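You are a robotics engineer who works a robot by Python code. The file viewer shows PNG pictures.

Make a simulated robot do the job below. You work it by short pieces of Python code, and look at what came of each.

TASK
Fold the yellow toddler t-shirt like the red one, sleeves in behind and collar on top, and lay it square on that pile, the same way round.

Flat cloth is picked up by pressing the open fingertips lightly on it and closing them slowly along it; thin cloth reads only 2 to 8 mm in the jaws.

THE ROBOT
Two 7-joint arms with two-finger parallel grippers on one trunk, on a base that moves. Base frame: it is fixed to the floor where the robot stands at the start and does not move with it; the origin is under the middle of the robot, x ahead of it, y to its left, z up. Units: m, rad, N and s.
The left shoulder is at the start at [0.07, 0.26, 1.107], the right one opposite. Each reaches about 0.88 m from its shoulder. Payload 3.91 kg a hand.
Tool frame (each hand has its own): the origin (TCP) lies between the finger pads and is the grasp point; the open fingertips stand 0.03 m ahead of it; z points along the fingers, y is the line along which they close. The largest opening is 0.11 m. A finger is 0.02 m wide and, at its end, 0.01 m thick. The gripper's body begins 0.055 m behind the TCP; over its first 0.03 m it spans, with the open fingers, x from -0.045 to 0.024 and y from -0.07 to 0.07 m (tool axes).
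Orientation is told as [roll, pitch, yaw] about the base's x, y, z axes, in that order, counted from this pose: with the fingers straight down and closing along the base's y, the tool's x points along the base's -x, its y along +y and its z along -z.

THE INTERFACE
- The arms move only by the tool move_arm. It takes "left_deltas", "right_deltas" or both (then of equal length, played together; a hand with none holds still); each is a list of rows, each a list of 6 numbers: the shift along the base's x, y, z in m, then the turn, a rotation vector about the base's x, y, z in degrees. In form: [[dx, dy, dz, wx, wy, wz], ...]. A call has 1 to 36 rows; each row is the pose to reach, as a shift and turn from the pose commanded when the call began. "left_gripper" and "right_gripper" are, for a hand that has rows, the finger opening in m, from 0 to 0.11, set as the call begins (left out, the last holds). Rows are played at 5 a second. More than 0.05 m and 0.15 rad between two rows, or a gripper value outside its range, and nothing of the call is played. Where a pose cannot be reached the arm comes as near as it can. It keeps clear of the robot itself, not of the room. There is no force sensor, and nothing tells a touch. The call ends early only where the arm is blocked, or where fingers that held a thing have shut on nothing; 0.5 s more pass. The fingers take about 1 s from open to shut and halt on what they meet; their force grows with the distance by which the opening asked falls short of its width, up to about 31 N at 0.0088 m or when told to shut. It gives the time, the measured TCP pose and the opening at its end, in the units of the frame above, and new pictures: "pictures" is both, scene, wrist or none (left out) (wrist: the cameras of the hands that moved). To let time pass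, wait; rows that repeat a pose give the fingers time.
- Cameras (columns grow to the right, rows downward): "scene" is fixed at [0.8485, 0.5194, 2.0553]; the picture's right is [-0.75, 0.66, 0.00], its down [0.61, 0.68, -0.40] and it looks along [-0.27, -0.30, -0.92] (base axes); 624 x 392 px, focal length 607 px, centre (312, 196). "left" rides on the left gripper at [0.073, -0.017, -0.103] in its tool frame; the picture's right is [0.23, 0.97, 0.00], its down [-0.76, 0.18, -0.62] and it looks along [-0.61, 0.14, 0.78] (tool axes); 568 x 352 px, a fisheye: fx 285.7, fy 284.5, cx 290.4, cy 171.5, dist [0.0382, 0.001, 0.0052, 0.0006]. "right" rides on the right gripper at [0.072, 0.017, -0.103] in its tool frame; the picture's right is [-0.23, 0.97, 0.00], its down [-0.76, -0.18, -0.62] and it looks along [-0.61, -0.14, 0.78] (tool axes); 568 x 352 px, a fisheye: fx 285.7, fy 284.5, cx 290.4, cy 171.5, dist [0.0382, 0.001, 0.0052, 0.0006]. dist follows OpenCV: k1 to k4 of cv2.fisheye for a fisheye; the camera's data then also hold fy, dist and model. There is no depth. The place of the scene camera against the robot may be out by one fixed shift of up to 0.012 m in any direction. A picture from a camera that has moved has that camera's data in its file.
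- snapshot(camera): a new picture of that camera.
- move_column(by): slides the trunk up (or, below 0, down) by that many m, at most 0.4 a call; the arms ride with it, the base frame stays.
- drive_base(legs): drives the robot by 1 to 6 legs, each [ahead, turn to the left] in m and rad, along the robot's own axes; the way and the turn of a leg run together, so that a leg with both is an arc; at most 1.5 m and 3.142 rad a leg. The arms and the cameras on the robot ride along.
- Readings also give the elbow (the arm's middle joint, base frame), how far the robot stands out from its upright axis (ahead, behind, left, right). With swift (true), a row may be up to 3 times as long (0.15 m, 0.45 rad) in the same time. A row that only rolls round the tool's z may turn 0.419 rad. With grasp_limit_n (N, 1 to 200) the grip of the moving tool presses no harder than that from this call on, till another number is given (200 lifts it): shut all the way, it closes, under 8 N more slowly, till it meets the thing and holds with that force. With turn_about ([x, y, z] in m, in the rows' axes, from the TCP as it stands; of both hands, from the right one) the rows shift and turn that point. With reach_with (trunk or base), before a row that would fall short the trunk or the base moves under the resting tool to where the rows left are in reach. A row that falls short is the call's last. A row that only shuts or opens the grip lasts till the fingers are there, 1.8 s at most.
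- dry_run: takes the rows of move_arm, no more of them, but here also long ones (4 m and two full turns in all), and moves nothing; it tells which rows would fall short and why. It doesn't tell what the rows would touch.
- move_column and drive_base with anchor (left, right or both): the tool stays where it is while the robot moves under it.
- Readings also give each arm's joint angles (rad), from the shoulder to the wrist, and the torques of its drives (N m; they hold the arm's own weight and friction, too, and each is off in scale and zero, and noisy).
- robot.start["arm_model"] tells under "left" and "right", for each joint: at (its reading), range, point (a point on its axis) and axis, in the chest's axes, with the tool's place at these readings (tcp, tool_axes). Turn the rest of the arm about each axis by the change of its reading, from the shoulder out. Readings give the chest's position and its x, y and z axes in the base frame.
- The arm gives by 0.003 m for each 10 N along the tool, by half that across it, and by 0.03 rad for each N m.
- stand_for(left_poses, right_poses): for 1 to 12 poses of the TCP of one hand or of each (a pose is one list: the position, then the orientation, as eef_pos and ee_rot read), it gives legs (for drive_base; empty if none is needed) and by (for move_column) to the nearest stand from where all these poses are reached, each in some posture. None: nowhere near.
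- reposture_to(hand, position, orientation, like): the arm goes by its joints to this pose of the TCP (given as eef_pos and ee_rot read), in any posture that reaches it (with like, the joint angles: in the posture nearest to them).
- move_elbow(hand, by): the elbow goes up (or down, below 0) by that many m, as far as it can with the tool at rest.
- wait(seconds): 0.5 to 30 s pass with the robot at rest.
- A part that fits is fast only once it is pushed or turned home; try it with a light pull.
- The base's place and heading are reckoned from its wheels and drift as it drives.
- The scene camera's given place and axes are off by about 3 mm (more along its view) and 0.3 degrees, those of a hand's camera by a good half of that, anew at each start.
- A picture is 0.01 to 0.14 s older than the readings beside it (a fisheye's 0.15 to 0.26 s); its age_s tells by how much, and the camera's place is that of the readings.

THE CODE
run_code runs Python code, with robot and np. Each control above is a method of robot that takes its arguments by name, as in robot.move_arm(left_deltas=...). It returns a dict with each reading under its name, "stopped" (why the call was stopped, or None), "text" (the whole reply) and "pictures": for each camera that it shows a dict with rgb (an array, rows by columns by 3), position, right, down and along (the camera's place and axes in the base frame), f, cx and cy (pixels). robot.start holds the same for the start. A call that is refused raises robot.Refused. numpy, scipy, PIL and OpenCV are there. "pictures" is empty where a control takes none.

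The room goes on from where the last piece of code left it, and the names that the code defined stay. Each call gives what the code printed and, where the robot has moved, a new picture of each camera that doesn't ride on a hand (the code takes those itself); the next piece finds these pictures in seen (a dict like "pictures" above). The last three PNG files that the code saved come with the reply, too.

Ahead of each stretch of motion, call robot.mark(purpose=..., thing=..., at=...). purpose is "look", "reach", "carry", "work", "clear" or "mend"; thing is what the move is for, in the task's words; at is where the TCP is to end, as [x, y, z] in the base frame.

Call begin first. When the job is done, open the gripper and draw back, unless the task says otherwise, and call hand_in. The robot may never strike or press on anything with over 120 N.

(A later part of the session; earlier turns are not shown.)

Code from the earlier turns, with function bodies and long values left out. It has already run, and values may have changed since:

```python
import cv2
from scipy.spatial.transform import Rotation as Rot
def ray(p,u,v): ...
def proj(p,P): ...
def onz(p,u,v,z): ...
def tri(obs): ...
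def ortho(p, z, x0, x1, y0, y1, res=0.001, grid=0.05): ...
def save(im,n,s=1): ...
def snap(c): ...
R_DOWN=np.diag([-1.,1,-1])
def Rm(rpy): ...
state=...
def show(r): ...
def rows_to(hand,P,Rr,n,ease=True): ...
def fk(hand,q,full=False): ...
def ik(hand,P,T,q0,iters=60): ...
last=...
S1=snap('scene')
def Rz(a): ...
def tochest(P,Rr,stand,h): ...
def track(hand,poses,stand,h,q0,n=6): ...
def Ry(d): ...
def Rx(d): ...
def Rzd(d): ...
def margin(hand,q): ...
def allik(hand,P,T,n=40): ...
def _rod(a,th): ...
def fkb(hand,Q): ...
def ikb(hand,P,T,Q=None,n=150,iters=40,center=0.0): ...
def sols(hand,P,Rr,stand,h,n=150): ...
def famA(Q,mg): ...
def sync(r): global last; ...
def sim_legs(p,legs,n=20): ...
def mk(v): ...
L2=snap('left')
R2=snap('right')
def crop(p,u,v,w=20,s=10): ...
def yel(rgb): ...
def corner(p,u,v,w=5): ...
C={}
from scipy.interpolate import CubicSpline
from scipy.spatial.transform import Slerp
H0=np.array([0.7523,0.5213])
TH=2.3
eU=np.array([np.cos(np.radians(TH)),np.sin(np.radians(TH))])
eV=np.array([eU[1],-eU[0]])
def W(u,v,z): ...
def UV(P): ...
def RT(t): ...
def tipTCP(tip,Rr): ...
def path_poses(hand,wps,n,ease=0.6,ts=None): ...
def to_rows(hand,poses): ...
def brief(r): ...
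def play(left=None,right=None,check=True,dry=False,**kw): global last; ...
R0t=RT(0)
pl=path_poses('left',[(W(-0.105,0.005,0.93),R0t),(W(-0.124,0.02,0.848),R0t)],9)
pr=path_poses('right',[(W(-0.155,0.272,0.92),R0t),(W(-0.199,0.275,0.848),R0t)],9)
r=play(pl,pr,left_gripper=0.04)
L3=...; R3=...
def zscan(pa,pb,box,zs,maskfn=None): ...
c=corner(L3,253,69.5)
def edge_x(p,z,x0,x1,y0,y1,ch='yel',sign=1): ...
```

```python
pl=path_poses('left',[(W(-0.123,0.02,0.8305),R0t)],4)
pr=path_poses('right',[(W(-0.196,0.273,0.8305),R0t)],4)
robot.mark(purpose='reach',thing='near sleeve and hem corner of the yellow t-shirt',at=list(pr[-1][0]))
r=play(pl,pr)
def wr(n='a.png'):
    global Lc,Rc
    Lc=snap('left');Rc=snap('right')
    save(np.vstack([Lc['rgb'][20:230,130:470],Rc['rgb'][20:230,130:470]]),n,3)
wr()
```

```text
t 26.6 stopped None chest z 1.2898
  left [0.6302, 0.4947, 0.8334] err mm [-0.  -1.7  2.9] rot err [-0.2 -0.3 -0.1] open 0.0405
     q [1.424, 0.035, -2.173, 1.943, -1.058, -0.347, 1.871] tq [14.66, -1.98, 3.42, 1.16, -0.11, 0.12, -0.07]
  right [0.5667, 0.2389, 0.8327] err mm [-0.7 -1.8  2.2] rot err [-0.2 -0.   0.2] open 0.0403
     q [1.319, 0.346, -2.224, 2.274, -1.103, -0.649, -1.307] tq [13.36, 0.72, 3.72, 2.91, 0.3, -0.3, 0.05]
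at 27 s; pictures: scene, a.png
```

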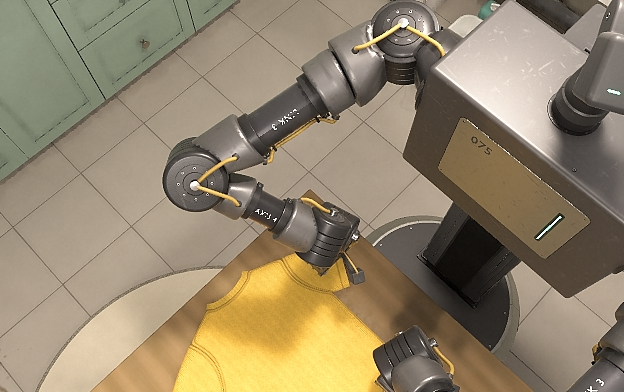

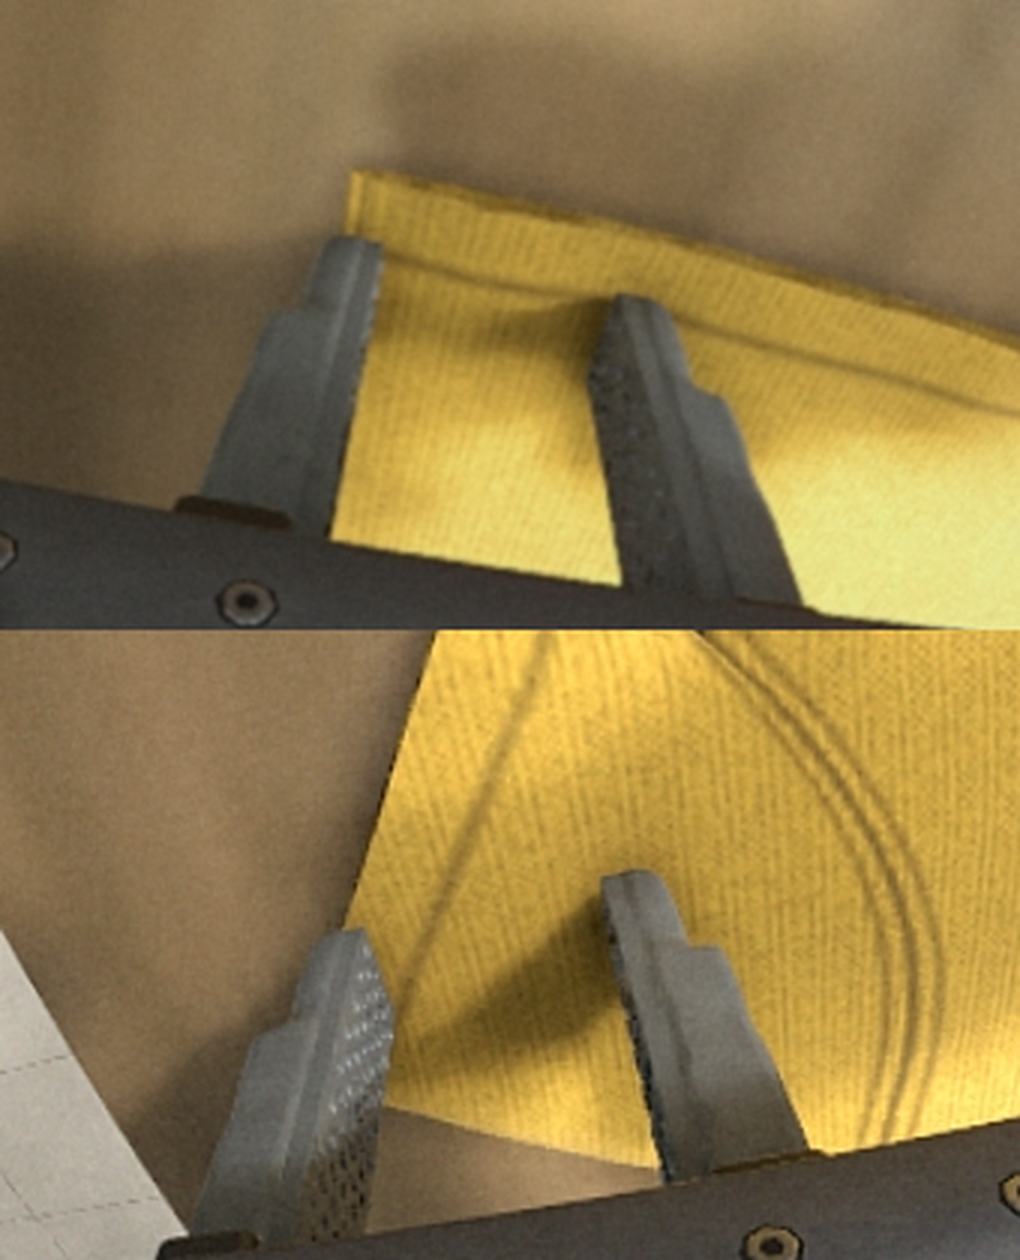

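```python
def shift(hand,d,n):
    return path_poses(hand,[(state[hand][0]+np.array(d),state[hand][1])],n,ease=0)
U3=np.r_[eU,0];V3=np.r_[eV,0];Z3=np.array([0,0,1.])
robot.mark(purpose='work',thing='pinch the near side of the yellow t-shirt',at=list(state['right'][0]+0.017*U3))
r=play(shift('left',0.005*U3,1),shift('right',0.005*U3,1),left_gripper=0.03,right_gripper=0.03)
r=play(shift('left',0.005*U3,1),shift('right',0.005*U3,1),left_gripper=0.02,right_gripper=0.02)
wr()
```

```text
t 27.6 stopped None chest z 1.2894
  left [0.6337, 0.4945, 0.8335] err mm [-1.5 -2.1  3. ] rot err [ 0.  -0.2 -0.1] open 0.0301
     q [1.428, 0.035, -2.169, 1.929, -1.059, -0.333, 1.861] tq [15.88, -0.9, 3.47, 0.7, -0.24, -0.19, -0.12]
  right [0.5707, 0.2399, 0.8327] err mm [-1.7 -1.   2.2] rot err [ 0.1 -0.2  0.3] open 0.0281
     q [1.323, 0.354, -2.217, 2.265, -1.096, -0.642, -1.328] tq [13.36, 1.11, 3.39, 2.45, -0.17, -0.25, -0.02]
t 28.3 stopped None chest z 1.2894
  left [0.6391, 0.4947, 0.8335] err mm [-1.1 -2.1  3. ] rot err [-0.2 -0.5 -0.1] open 0.0202
     q [1.429, 0.038, -2.168, 1.918, -1.054, -0.333, 1.845] tq [14.56, -1.67, 3.55, 1.66, 0.03, 0.2, -0.08]
  right [0.576, 0.2403, 0.8327] err mm [-1.4 -0.8  2.2] rot err [ 0.1 -0.1  0.1] open 0.0182
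     q [1.326, 0.361, -2.21, 2.251, -1.089, -0.627, -1.346] tq [14.08, 1.17, 3.66, 1.39, -0.1, -0.57, 0.01]
at 28 s; pictures: scene, a.png
```

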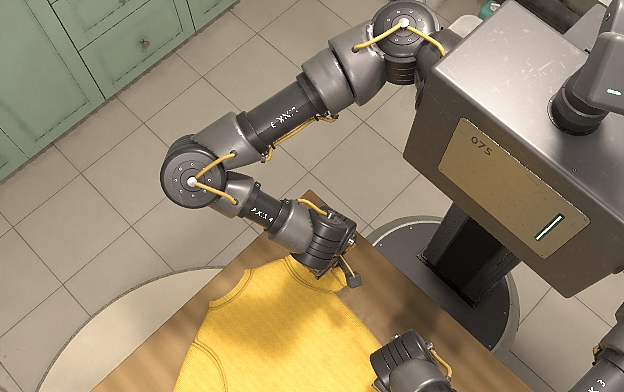

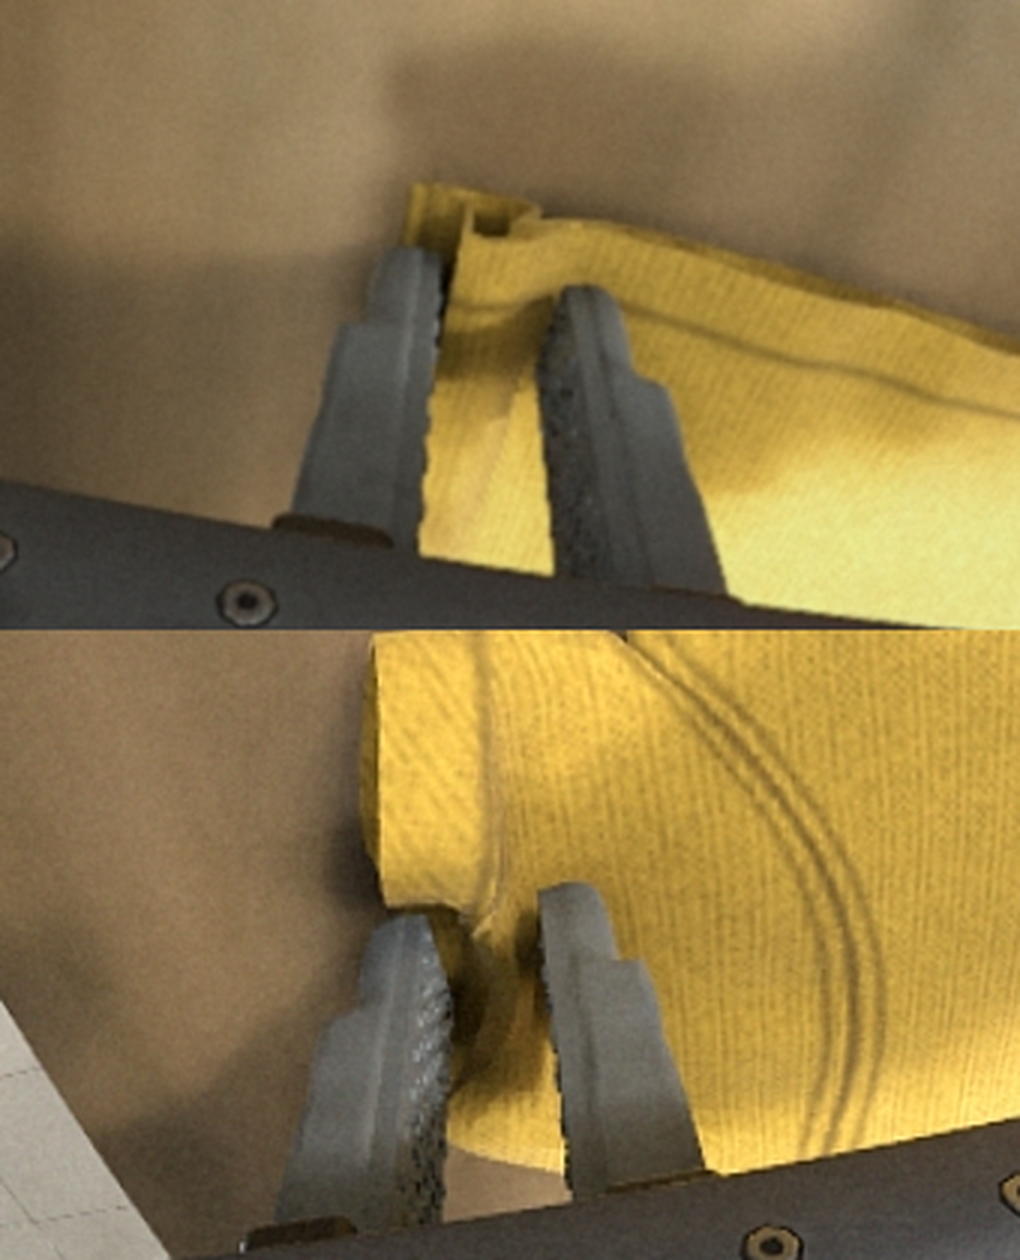

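```python
r=play(shift('left',0.007*U3,2),shift('right',0.007*U3,2),left_gripper=0.0,right_gripper=0.0)
wr()
```

```text
t 29.2 stopped None chest z 1.2894
  left [0.6458, 0.4945, 0.8336] err mm [-1.4 -2.6  3.1] rot err [-0.2 -0.2 -0.1] open 0.0039
     q [1.431, 0.045, -2.164, 1.895, -1.049, -0.312, 1.815] tq [15.64, -1.03, 3.95, 0.57, -0.01, -0.25, -0.16]
  right [0.5829, 0.2406, 0.8327] err mm [-1.5 -0.7  2.2] rot err [ 0.1  0.  -0. ] open 0.0035
     q [1.333, 0.372, -2.201, 2.234, -1.08, -0.606, -1.377] tq [14.38, 1.23, 3.68, 1.84, -0.27, -0.49, 0.03]
at 30 s; pictures: scene, a.png
```

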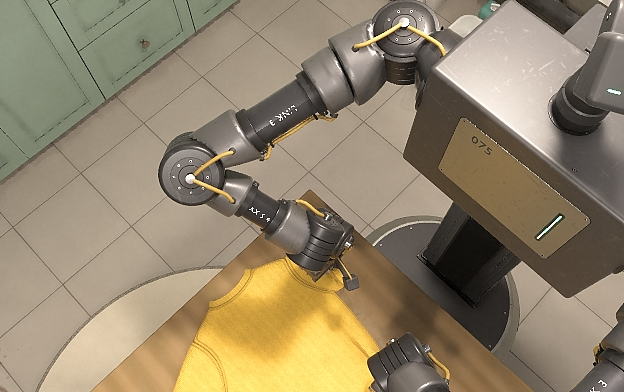

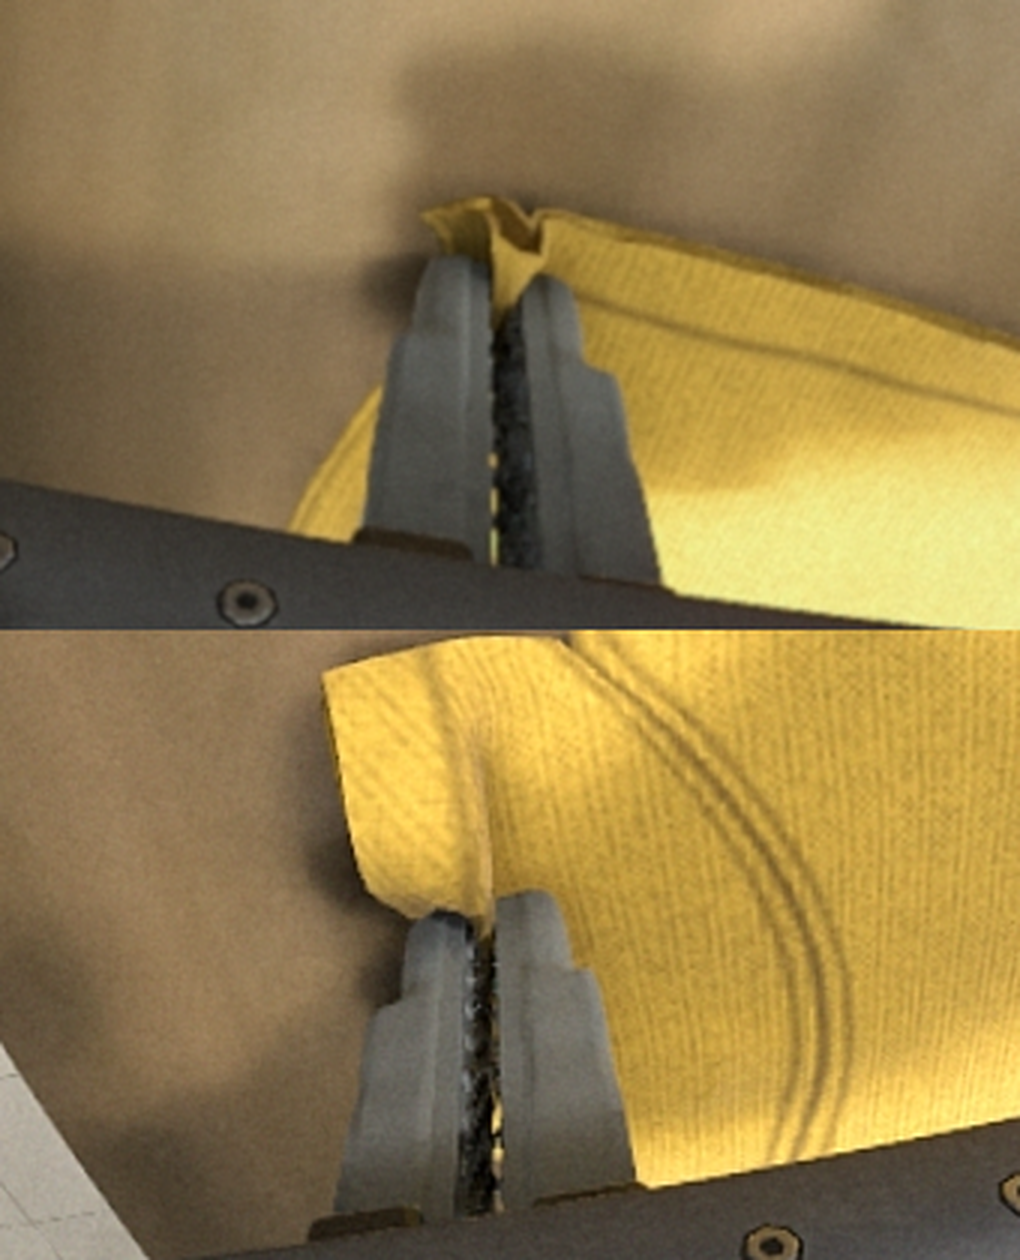

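```python
def arc(wp,v): return [(tipTCP(W(u,v,z),RT(t)),RT(t)) for u,z,t in wp]
ts=[0,0.2,0.4,0.6,0.8,1.0]
wl=arc([(-0.104,0.816,2),(-0.095,0.826,10),(-0.083,0.829,19),(-0.072,0.826,28),(-0.063,0.818,35)],0.021)
wr_=arc([(-0.163,0.848,2),(-0.118,0.880,10),(-0.066,0.882,19),(-0.022,0.857,28),(0.000,0.822,35)],0.273)
pl=path_poses('left',wl,16,0.4,ts);pr=path_poses('right',wr_,16,0.4,ts)
robot.mark(purpose='work',thing='fold the near side and sleeve of the yellow t-shirt in',at=list(pr[-1][0]))
r=play(pl,pr)
Lc=snap('left');Rc=snap('right');save(Lc['rgb'],'a.png',2);save(Rc['rgb'],'b.png',2)
```

```text
t 35.5 stopped None chest z 1.2888
  left [0.707, 0.4966, 0.8416] err mm [-0.4 -1.9 -1. ] rot err [ 0.1 -0.1 -0.1] open 0.0039
     q [1.421, -0.063, -2.243, 1.152, -1.112, 0.689, 1.232] tq [21.55, -1.89, 4.99, 0.0, -0.55, 0.59, -0.04]
  right [0.7803, 0.248, 0.8451] err mm [-0.1 -1.2 -1.5] rot err [ 0.1 -0.4 -0.2] open 0.0032
     q [1.422, 0.031, -2.402, 0.904, -1.183, 0.853, -2.306] tq [23.07, 0.6, 3.15, -2.32, -0.78, 0.36, 0.03]
at 36 s; pictures: scene, a.png, b.png
```

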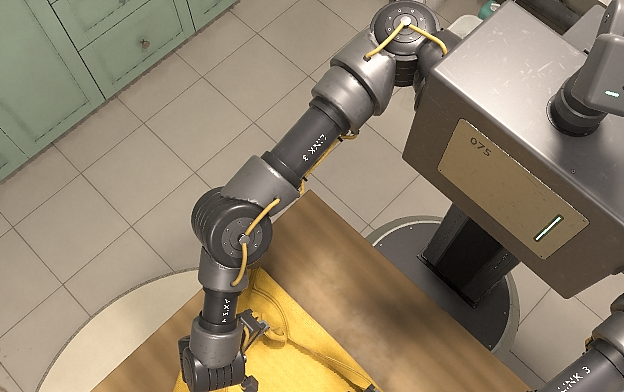

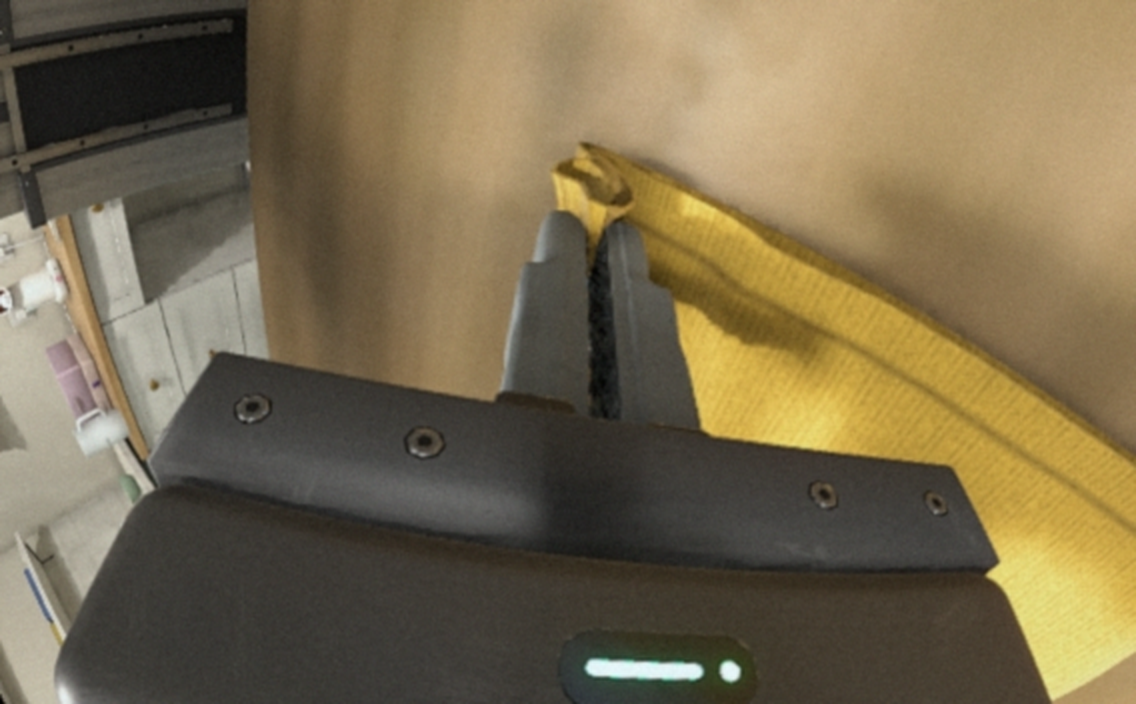

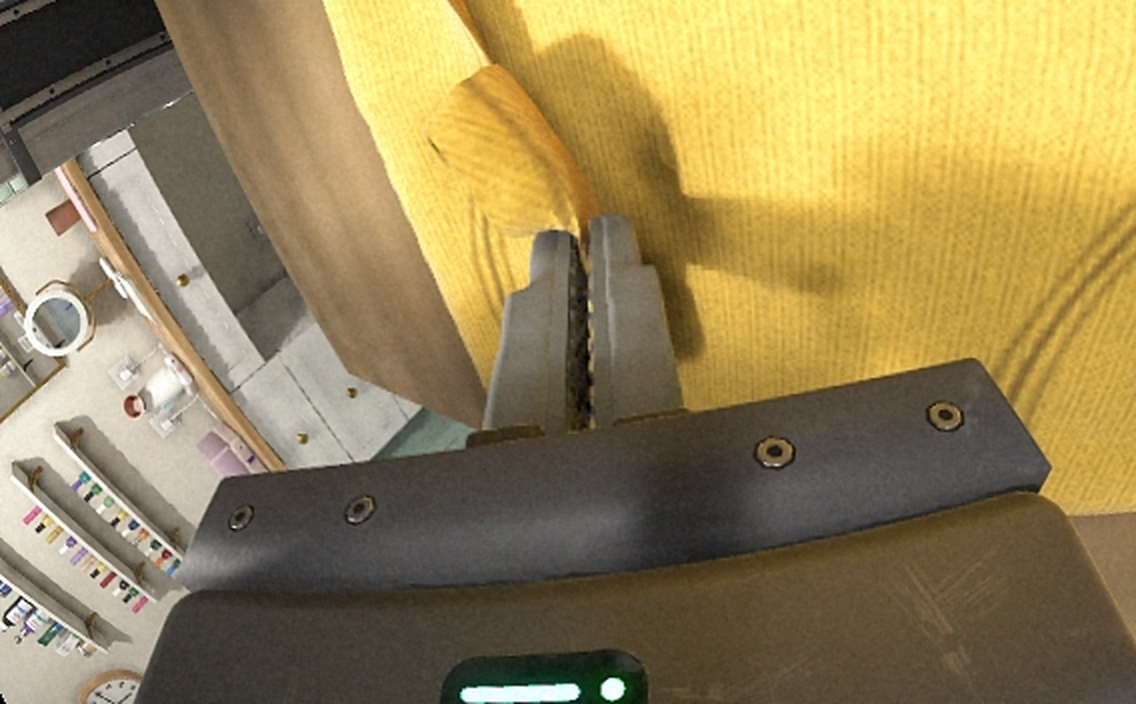

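```python
def orthoUV(p,z,u0=-0.2,u1=0.2,v0=-0.05,v1=0.45,res=0.0007,grid=0.05,lines=(-0.086,0.086)):
    us=np.arange(u1,u0,-res);vs=np.arange(v0,v1,res)
    U,V=np.meshgrid(us,vs,indexing='ij')
    P=np.concatenate([H0+U[...,None]*eU+V[...,None]*eV,np.full(U.shape+(1,),z)],-1)
    uv=proj(p,P).astype(np.float32)
    im=np.ascontiguousarray(cv2.remap(p['rgb'],uv[...,0],uv[...,1],cv2.INTER_CUBIC));ov=im.copy()
    for u in np.arange(np.ceil(u0/grid)*grid,u1,grid): r=int(round((u1-u)/res));cv2.line(ov,(0,r),(im.shape[1],r),(0,0,255),1)
    for v in np.arange(np.ceil(v0/grid)*grid,v1,grid): c=int(round((v-v0)/res));cv2.line(ov,(c,0),(c,im.shape[0]),(0,0,255),1)
    for u in lines: r=int(round((u1-u)/res));cv2.line(ov,(0,r),(im.shape[1],r),(255,0,0),2)
    im=cv2.addWeighted(ov,0.25,im,0.75,0)
    for u in np.arange(np.ceil(u0/grid)*grid,u1,grid): r=int(round((u1-u)/res));cv2.putText(im,f'{u:.2f}',(2,r-2),0,0.4,(0,0,200),1)
    for v in np.arange(np.ceil(v0/grid)*grid,v1,grid): c=int(round((v-v0)/res));cv2.putText(im,f'{v:.2f}',(c+2,12),0,0.4,(0,0,200),1)
    return im
# scene camera re-registered to the present odometry by the shirt's and table's corners
def reg_scene(p,pairs):
    A=np.array([onz(p,u,v,z)[:2] for (u,v,z),_ in pairs]);B=np.array([b for _,b in pairs])
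    a=A-A.mean(0);b=B-B.mean(0);th=np.arctan2((a[:,0]*b[:,1]-a[:,1]*b[:,0]).sum(),(a*b).sum())
    Rr=Rz(th);t=np.r_[B.mean(0),0]-Rr@np.r_[A.mean(0),0]
    print('rot',np.degrees(th),'res',np.round((A@Rr[:2,:2].T+t[:2]-B)*1000,1));return Rr,t
def fix(p):
    q=dict(p);Rr,t=SREG
    q['position']=Rr@p['position']+t
    for k in ('right','down','along'): q[k]=Rr@p[k]
    return q
pairs=[((*corner(S1,414.5,372),0.803),onz(L2,*C['L'][0],0.803)[:2]),((*corner(S1,339,243),0.803),onz(R2,*C['R'][2],0.803)[:2]),((*corner(S1,349,287),0.803),onz(R2,*C['R'][0],0.803)[:2]),((206.5,304.5,0.803),onz(R2,406,108.5,0.803)[:2])]
SREG=reg_scene(S1,pairs)
Sc=fix(snap('scene'))
save(np.hstack([orthoUV(fix(S1),0.803,-0.26,0.26),orthoUV(Sc,0.805,-0.26,0.26)]),'a.png')
save(np.hstack([orthoUV(Lc,0.805),orthoUV(Rc,0.805)]),'b.png')
```

```text
rot -1.1484624361534574 res [[-0.1  2.2]
 [-0.9 -2. ]
 [ 0.4  0.5]
 [ 0.5 -0.7]]
at 36 s; pictures: a.png, b.png
```

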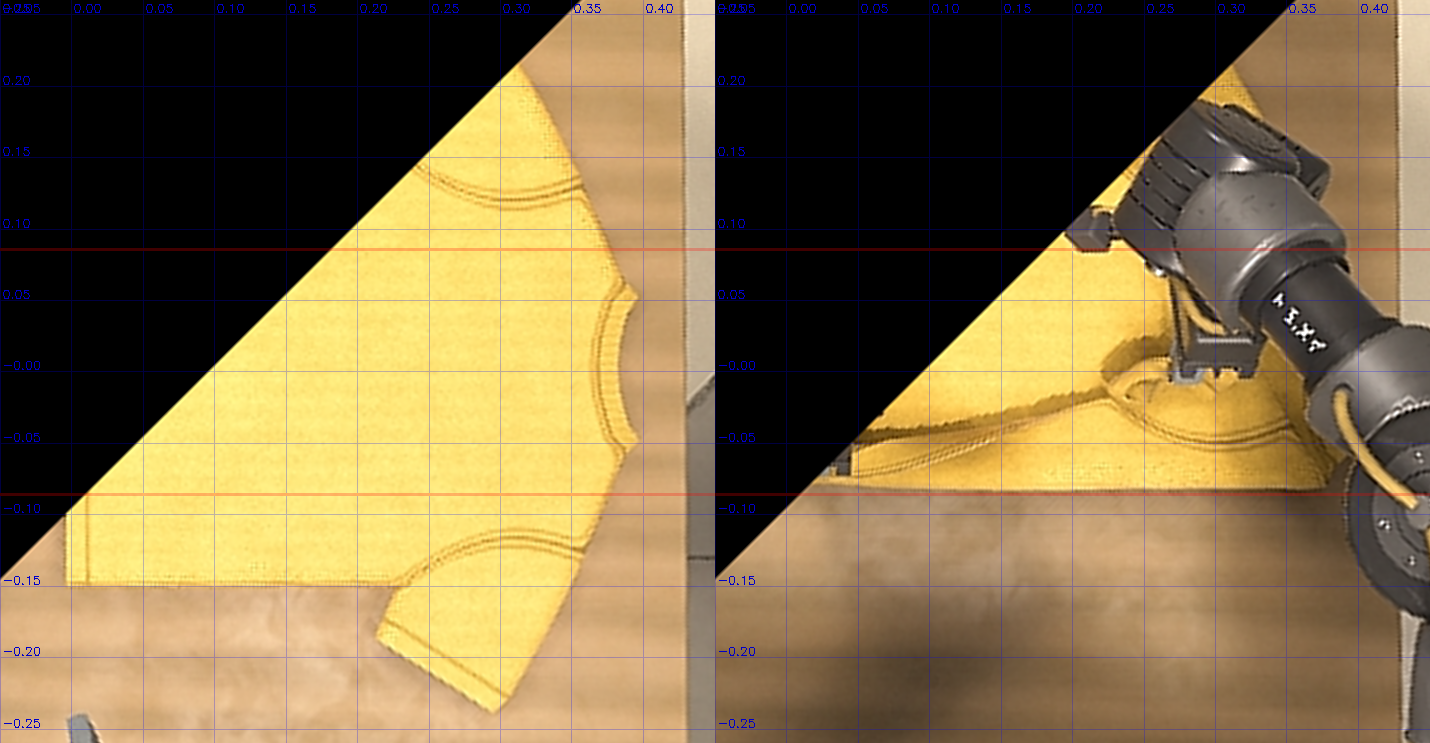

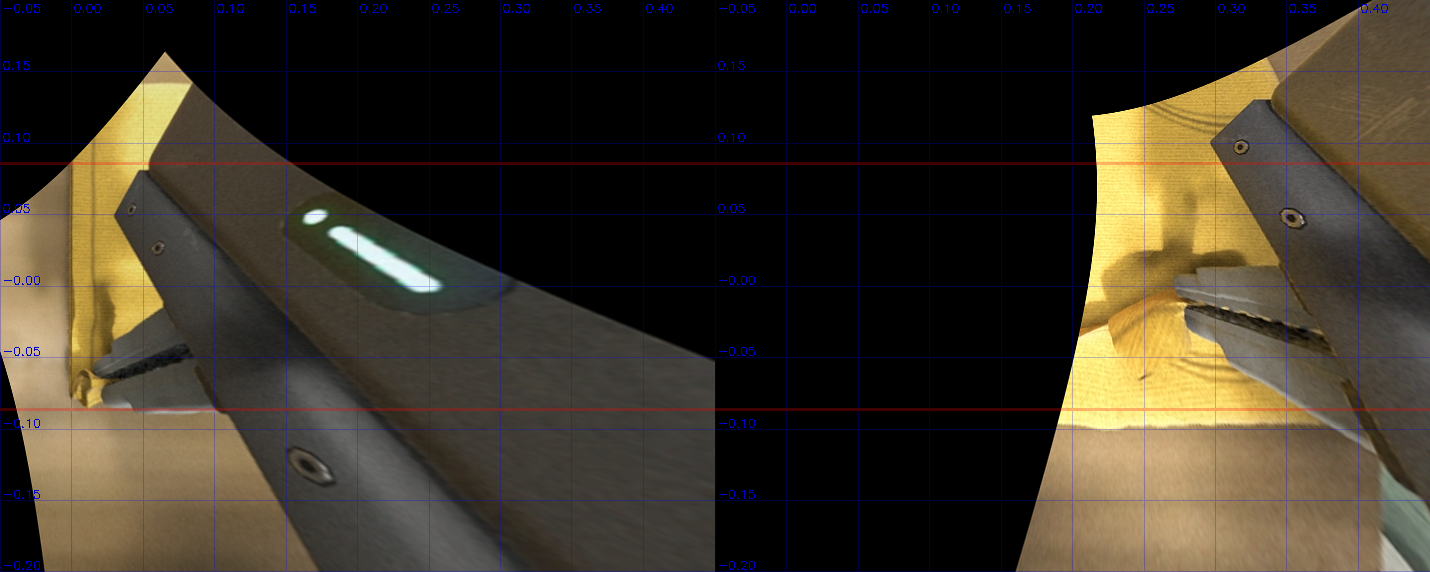

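```python
pl=path_poses('left',arc([(-0.054,0.818,8)],0.021),4,0.2)
pr=path_poses('right',arc([(0.008,0.819,8)],0.273),4,0.2)
robot.mark(purpose='work',thing='lay the near flap of the yellow t-shirt flat',at=list(pr[-1][0]))
r=play(pl,pr,left_gripper=0.024,right_gripper=0.026)
wr()
```

```text
t 37.0 stopped None chest z 1.2888
  left [0.7025, 0.4969, 0.8463] err mm [-0.9 -1.4 -1.4] rot err [ 0.  -0.2 -0. ] open 0.0237
     q [1.475, 0.077, -2.122, 1.662, -1.035, -0.005, 1.581] tq [19.75, -1.3, 6.23, 1.0, 0.01, 0.36, -0.16]
  right [0.7744, 0.2483, 0.848] err mm [-1.  -0.7 -0.7] rot err [-0.1 -0.2  0.1] open 0.0262
     q [1.487, 0.33, -2.136, 1.559, -1.012, 0.061, -1.922] tq [20.9, 0.54, 6.46, -0.17, -0.2, 0.21, 0.02]
at 37 s; pictures: scene, a.png
```

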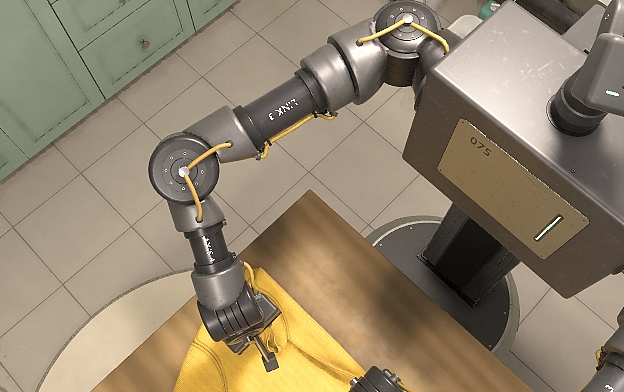

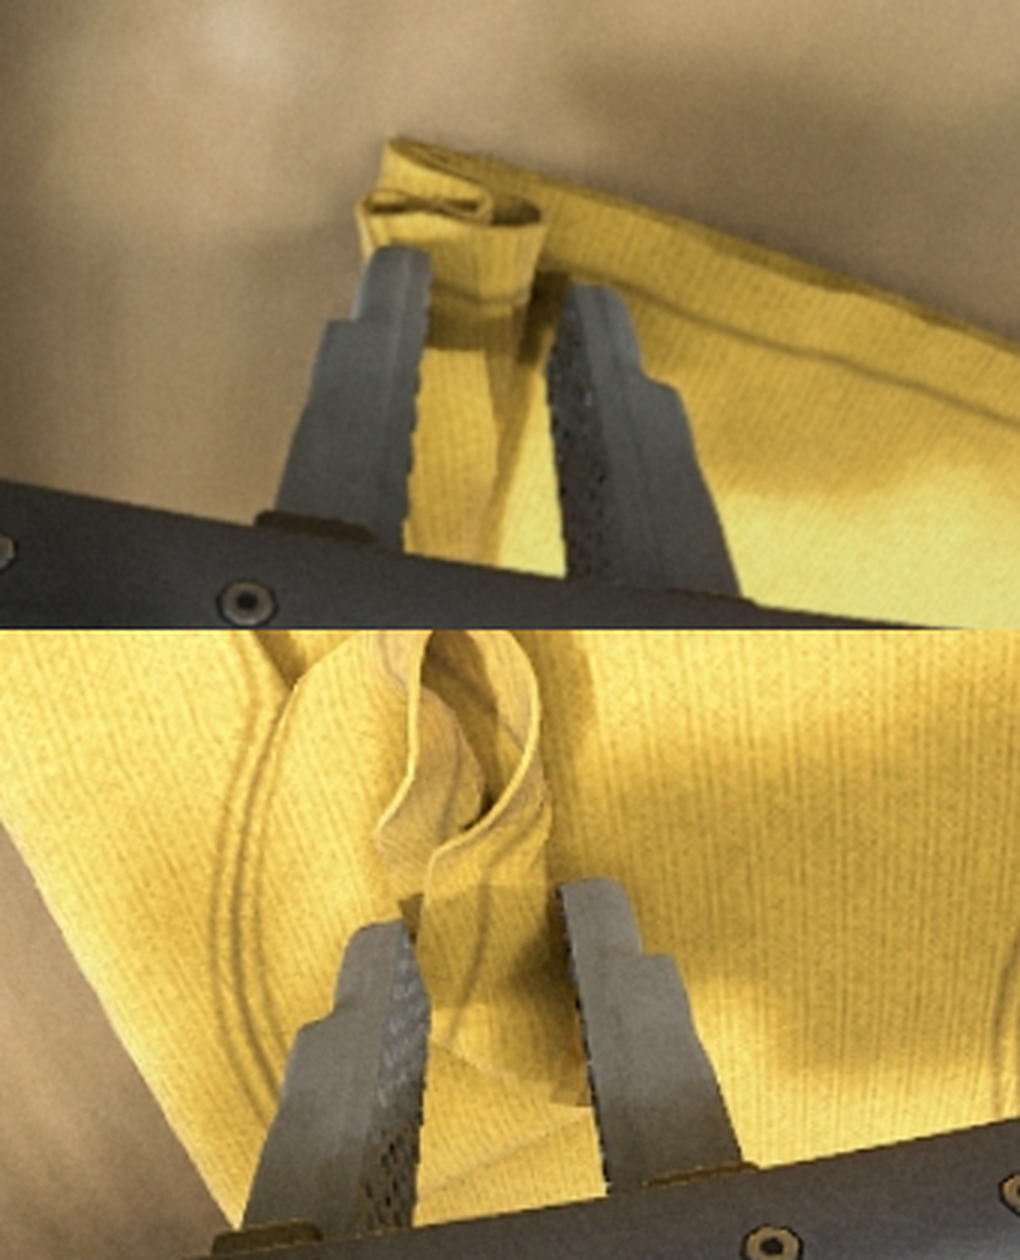

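```python
def fing(wp,v,w,side=-1):
    # side=-1: the finger on the -u side; (u,z) is the end of its pad
    out=[]
    for u,z,t in wp:
        ax=Rzd(TH)@Ry(t)@np.array([1.,0,0])
        out.append((tipTCP(W(u,v,z)-side*ax*w/2,RT(t)),RT(t)))
    return out
ts=[0,0.17,0.36,0.56,0.72,1.0]
pl=path_poses('left',fing([(-0.058,0.8140,-2),(-0.040,0.8130,-7),(-0.020,0.8135,-8),(-0.002,0.826,-7),(0.02,0.885,0)],0.021,0.034),14,0.2,ts)
pr=path_poses('right',fing([(0.003,0.8140,-2),(0.026,0.8128,-7),(0.052,0.8135,-8),(0.072,0.826,-7),(0.10,0.885,0)],0.268,0.034),14,0.2,ts)
print(np.round([p[0][2] for p in pl],4))
robot.mark(purpose='work',thing='smooth the near flap of the yellow t-shirt',at=list(pr[-1][0]))
r=play(pl,pr,left_gripper=0.034,right_gripper=0.034)
Lc=snap('left');Rc=snap('right');Sc=fix(snap('scene'));save(Lc['rgb'],'a.png',2);save(Rc['rgb'],'b.png',2);save(orthoUV(Sc,0.807,-0.15,0.2,res=0.0005),'c.png')
```

```text
[0.8463 0.8451 0.8445 0.8446 0.8449 0.8446 0.8445 0.8462 0.851  0.8594
 0.8715 0.8858 0.9007 0.915 ]
t 40.6 stopped None chest z 1.2895
  left [0.7906, 0.5006, 0.9133] err mm [ 0.5 -1.2 -1.7] rot err [-0.2 -0.   0.1] open 0.0338
     q [1.63, 0.073, -2.103, 1.557, -1.056, 0.065, 1.494] tq [20.8, -1.5, 6.1, 0.11, -0.02, 0.08, -0.05]
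  right [0.8797, 0.257, 0.9138] err mm [-0.3 -1.2 -1.2] rot err [-0.   0.1 -0. ] open 0.0343
     q [1.6, 0.26, -2.11, 1.309, -1.047, 0.168, -2.066] tq [22.61, 0.09, 5.96, -1.48, 0.03, -0.09, 0.0]
at 41 s; pictures: scene, a.png, b.png, c.png
```

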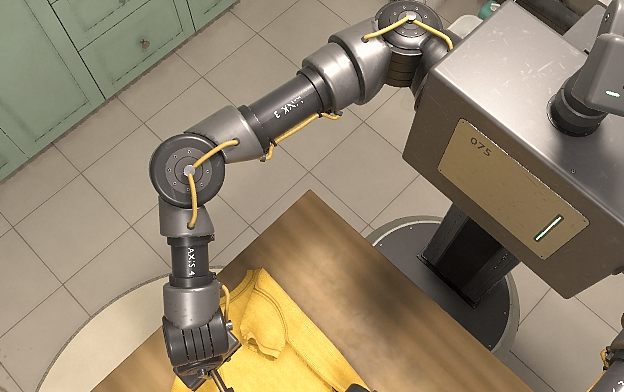

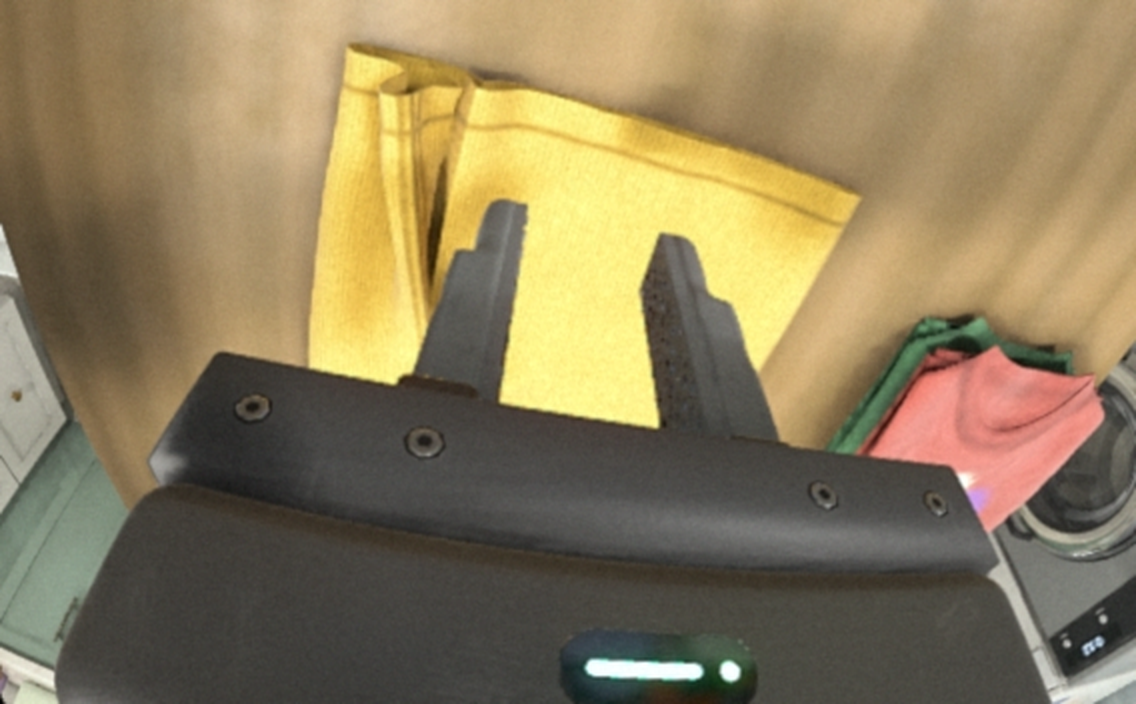

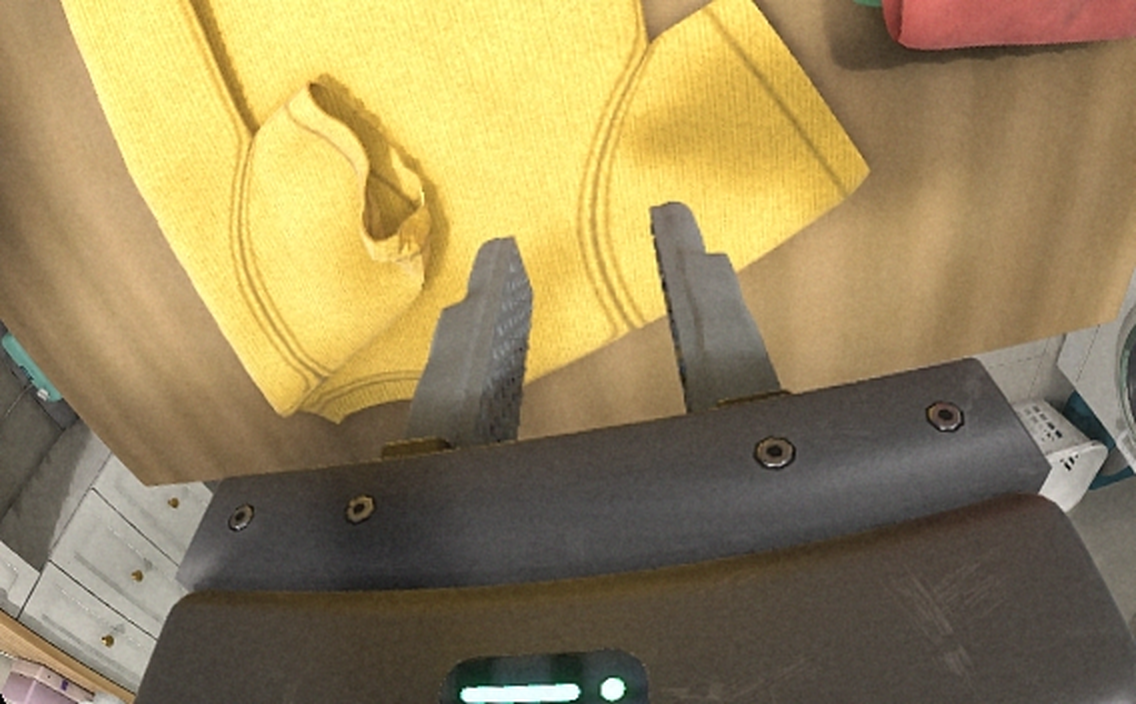

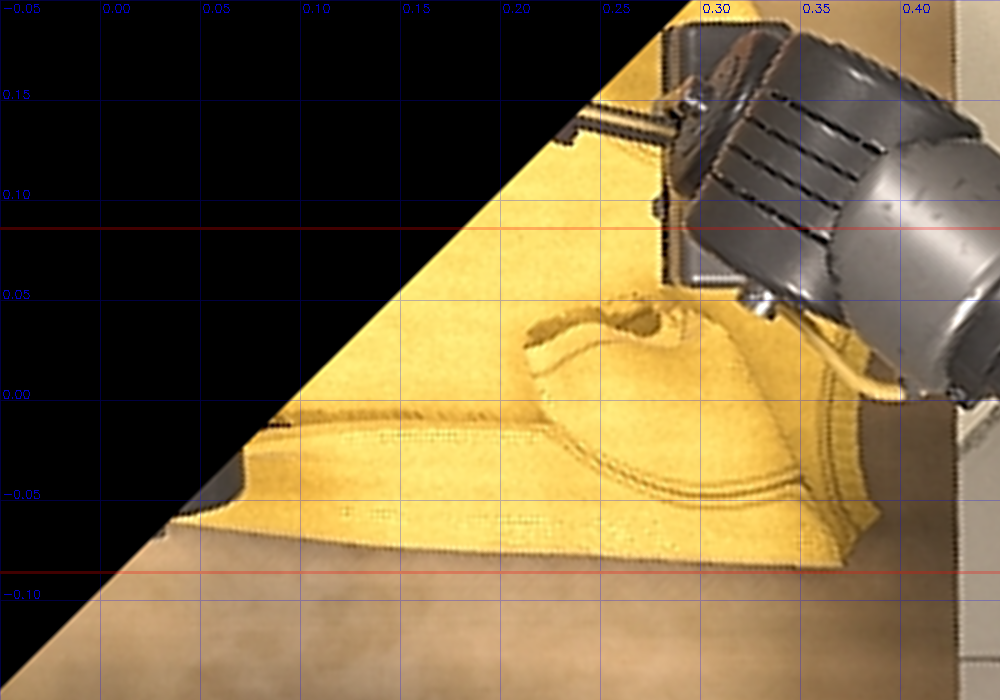

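```python
save(np.hstack([orthoUV(Lc,0.805,-0.15,0.27,-0.05,0.25,0.0005),orthoUV(Rc,0.805,-0.15,0.27,0.15,0.45,0.0005)]),'a.png')
save(Lc['rgb'][10:200,130:320],'b.png',5)
L4,R4=Lc,Rc
```

```text
at 41 s; pictures: a.png, b.png
```

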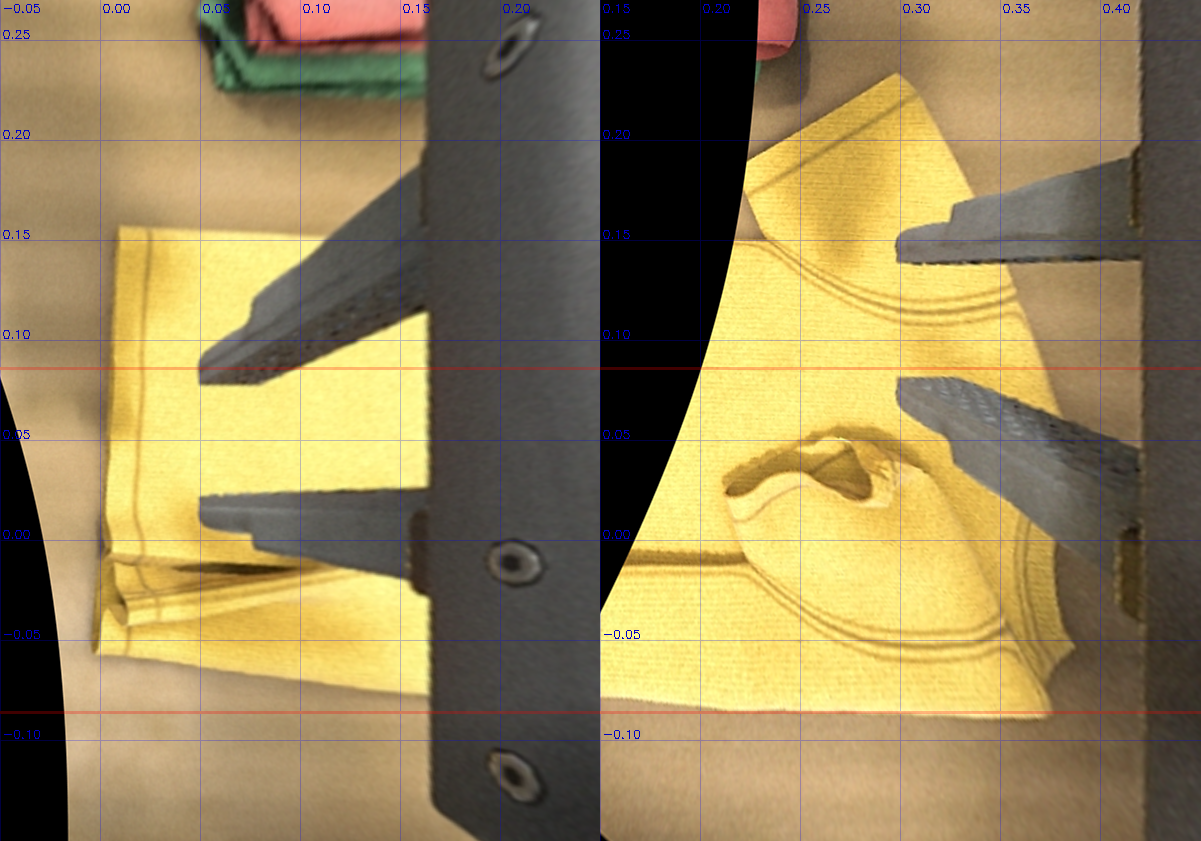

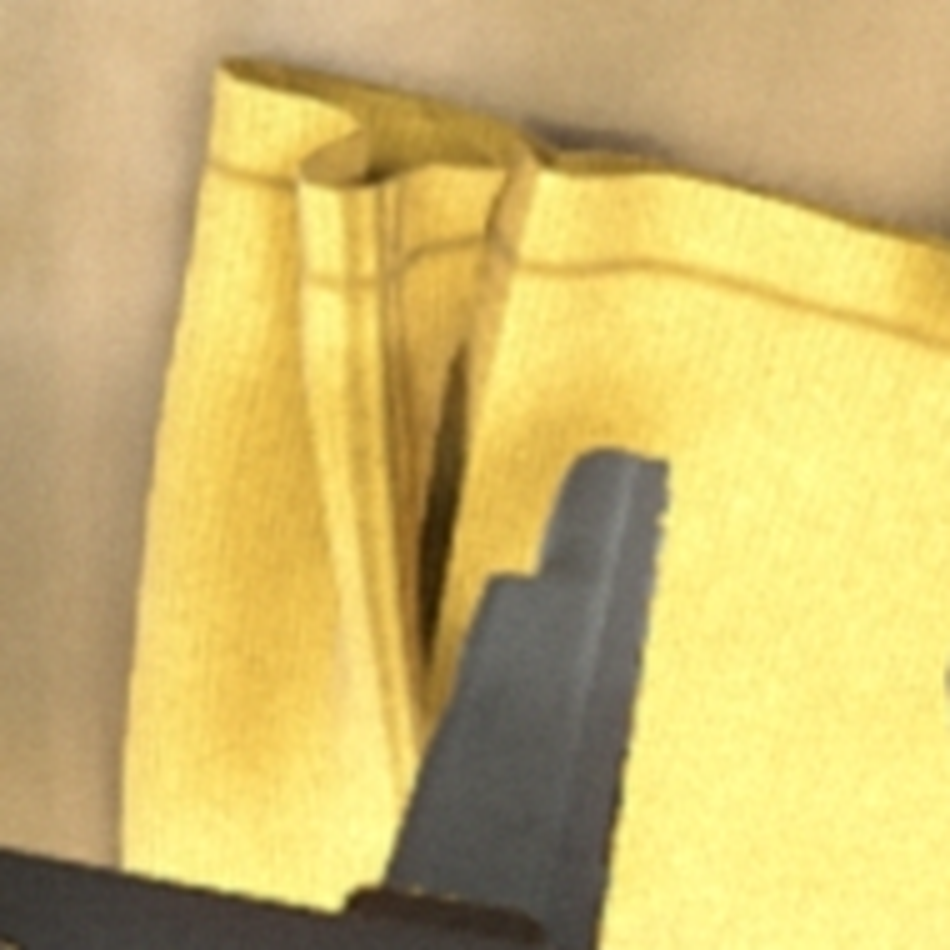

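```python
pl=path_poses('left',[(W(0.115,0.027,0.888),R0t),(W(0.140,0.029,0.845),R0t)],6)
pr=path_poses('right',[(W(0.183,0.273,0.885),R0t),(W(0.2025,0.275,0.845),R0t)],6)
robot.mark(purpose='reach',thing='far sleeve and hem corner of the yellow t-shirt',at=list(pr[-1][0]))
r=play(pl,pr,left_gripper=0.026,right_gripper=0.028)
def fingers_on(im,hand,r,u0,u1,v0,v1,res,z=0.803):
    P=np.array(r[hand+'_eef_pos']);T=Rm(r[hand+'_ee_rot'])@R_DOWN;w=r[hand+'_opening']
    for s in (-1,1):
        pts=[P+T@np.array([x,s*y,0.03]) for x,y in [(-.01,w/2),(.01,w/2),(.01,w/2+.01),(-.01,w/2+.01)]]
        q=np.array([[(UV(p)[1]-v0)/res,(u1-UV(p)[0])/res] for p in pts]).round().astype(np.int32)
        cv2.polylines(im,[q],True,(255,0,255),1)
    return im
def near_view(hand,z=0.803,half=0.06,res=0.0002):
    p=snap(hand);c=UV(last[hand+'_eef_pos']);b=(c[0]-half,c[0]+half,c[1]-half,c[1]+half)
    return fingers_on(orthoUV(p,z,*b,res,0.01),hand,last,*b,res)
if r: save(np.hstack([near_view('left'),near_view('right')]),'a.png')
```

```text
t 42.9 stopped None chest z 1.2894
  left [0.893, 0.4964, 0.8431] err mm [-0.4 -1.5 -1.9] rot err [-0.1 -0.1  0.1] open 0.0258
     q [1.417, -0.143, -2.21, 0.756, -1.026, 0.309, 1.047] tq [23.84, -3.0, 3.38, -1.8, -0.11, 0.24, -0.14]
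  right [0.966, 0.2532, 0.8443] err mm [ 0.3 -1.4 -0.7] rot err [-0.1  0.1 -0. ] open 0.0283
     q [1.344, -0.103, -2.55, 0.353, -0.848, 0.745, -2.285] tq [24.48, 0.13, 1.18, -5.06, -0.1, -0.06, -0.02]
at 43 s; pictures: scene, a.png
```

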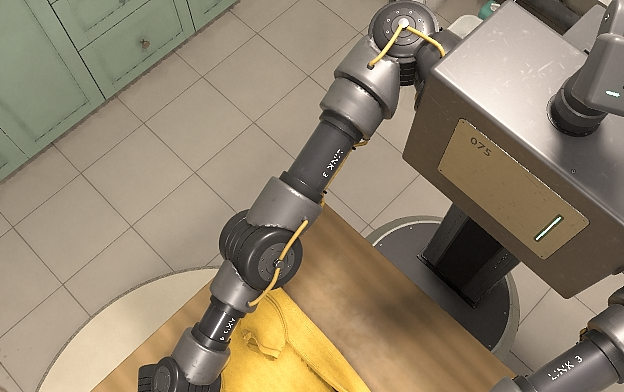

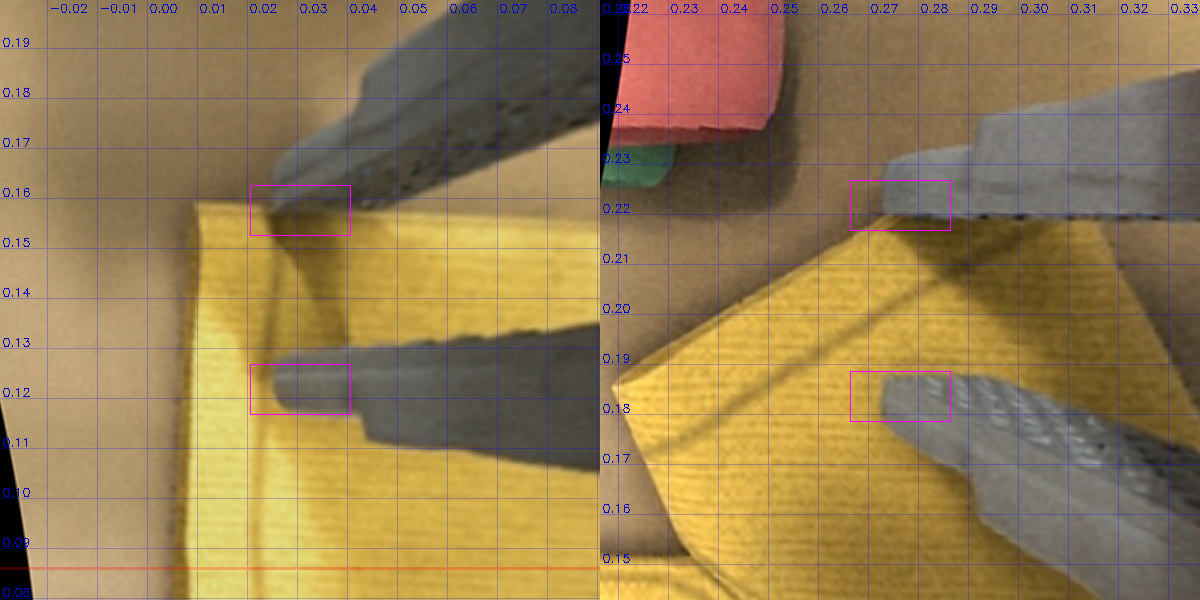

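```python
pl=path_poses('left',[(W(0.1405,0.028,0.831),R0t)],3)
pr=path_poses('right',[(W(0.2015,0.274,0.8308),R0t)],3)
robot.mark(purpose='reach',thing='far sleeve and hem corner of the yellow t-shirt',at=list(pr[-1][0]))
r=play(pl,pr)
if r and r['stopped'] is None and r['left_eef_pos'][2]>0.8315 and r['right_eef_pos'][2]>0.8313:
    robot.mark(purpose='work',thing='pinch the far side of the yellow t-shirt',at=list(state['right'][0]-0.012*U3))
    r=play(shift('left',-0.006*U3,1),shift('right',-0.006*U3,1),left_gripper=0.015,right_gripper=0.016)
    r=play(shift('left',-0.006*U3,2),shift('right',-0.006*U3,2),left_gripper=0.0,right_gripper=0.0)
wr()
```

```text
t 44.4 stopped None chest z 1.2883
  left [0.8941, 0.497, 0.8331] err mm [ 0.3 -2.   2.1] rot err [-0.1 -0.   0.2] open 0.026
     q [1.393, -0.161, -2.234, 0.7, -1.014, 0.333, 1.028] tq [20.5, -2.41, 2.2, -1.41, 0.01, -0.03, -0.12]
  right [0.9624, 0.2539, 0.8315] err mm [-2.2 -1.7  0.7] rot err [ 0.1 -0.3 -0. ] open 0.0283
     q [1.311, -0.11, -2.539, 0.311, -0.848, 0.737, -2.302] tq [24.14, 0.18, 0.94, -4.62, -0.08, -0.13, -0.02]
t 45.2 stopped None chest z 1.2882
  left [0.8878, 0.4966, 0.8332] err mm [-0.  -2.1  2.2] rot err [-0.   0.2  0.2] open 0.0136
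     q [1.398, -0.145, -2.213, 0.747, -1.021, 0.305, 1.044] tq [19.56, -3.09, 2.61, -1.13, 0.15, 0.19, -0.15]
  right [0.958, 0.254, 0.8313] err mm [-0.6 -1.4  0.5] rot err [ 0.  -0.1 -0. ] open 0.0163
     q [1.314, -0.101, -2.477, 0.328, -0.897, 0.686, -2.349] tq [22.98, -0.27, 0.85, -4.38, 0.01, 0.0, 0.05]
t 46.2 stopped None chest z 1.2882
  left [0.8826, 0.4967, 0.8333] err mm [ 0.8 -1.8  2.3] rot err [ 0.1 -0.4  0.2] open 0.0
     q [1.407, -0.12, -2.187, 0.815, -1.023, 0.251, 1.072] tq [18.68, -3.04, 2.84, -0.41, -0.08, 0.39, -0.1]
  right [0.9525, 0.2534, 0.8314] err mm [-0.1 -1.7  0.6] rot err [ 0.2 -0.2 -0. ] open 0.0018
     q [1.325, -0.066, -2.33, 0.377, -0.974, 0.562, -2.431] tq [22.45, -0.08, 1.29, -3.3, -0.12, 0.09, 0.0]
at 46 s; pictures: scene, a.png
```

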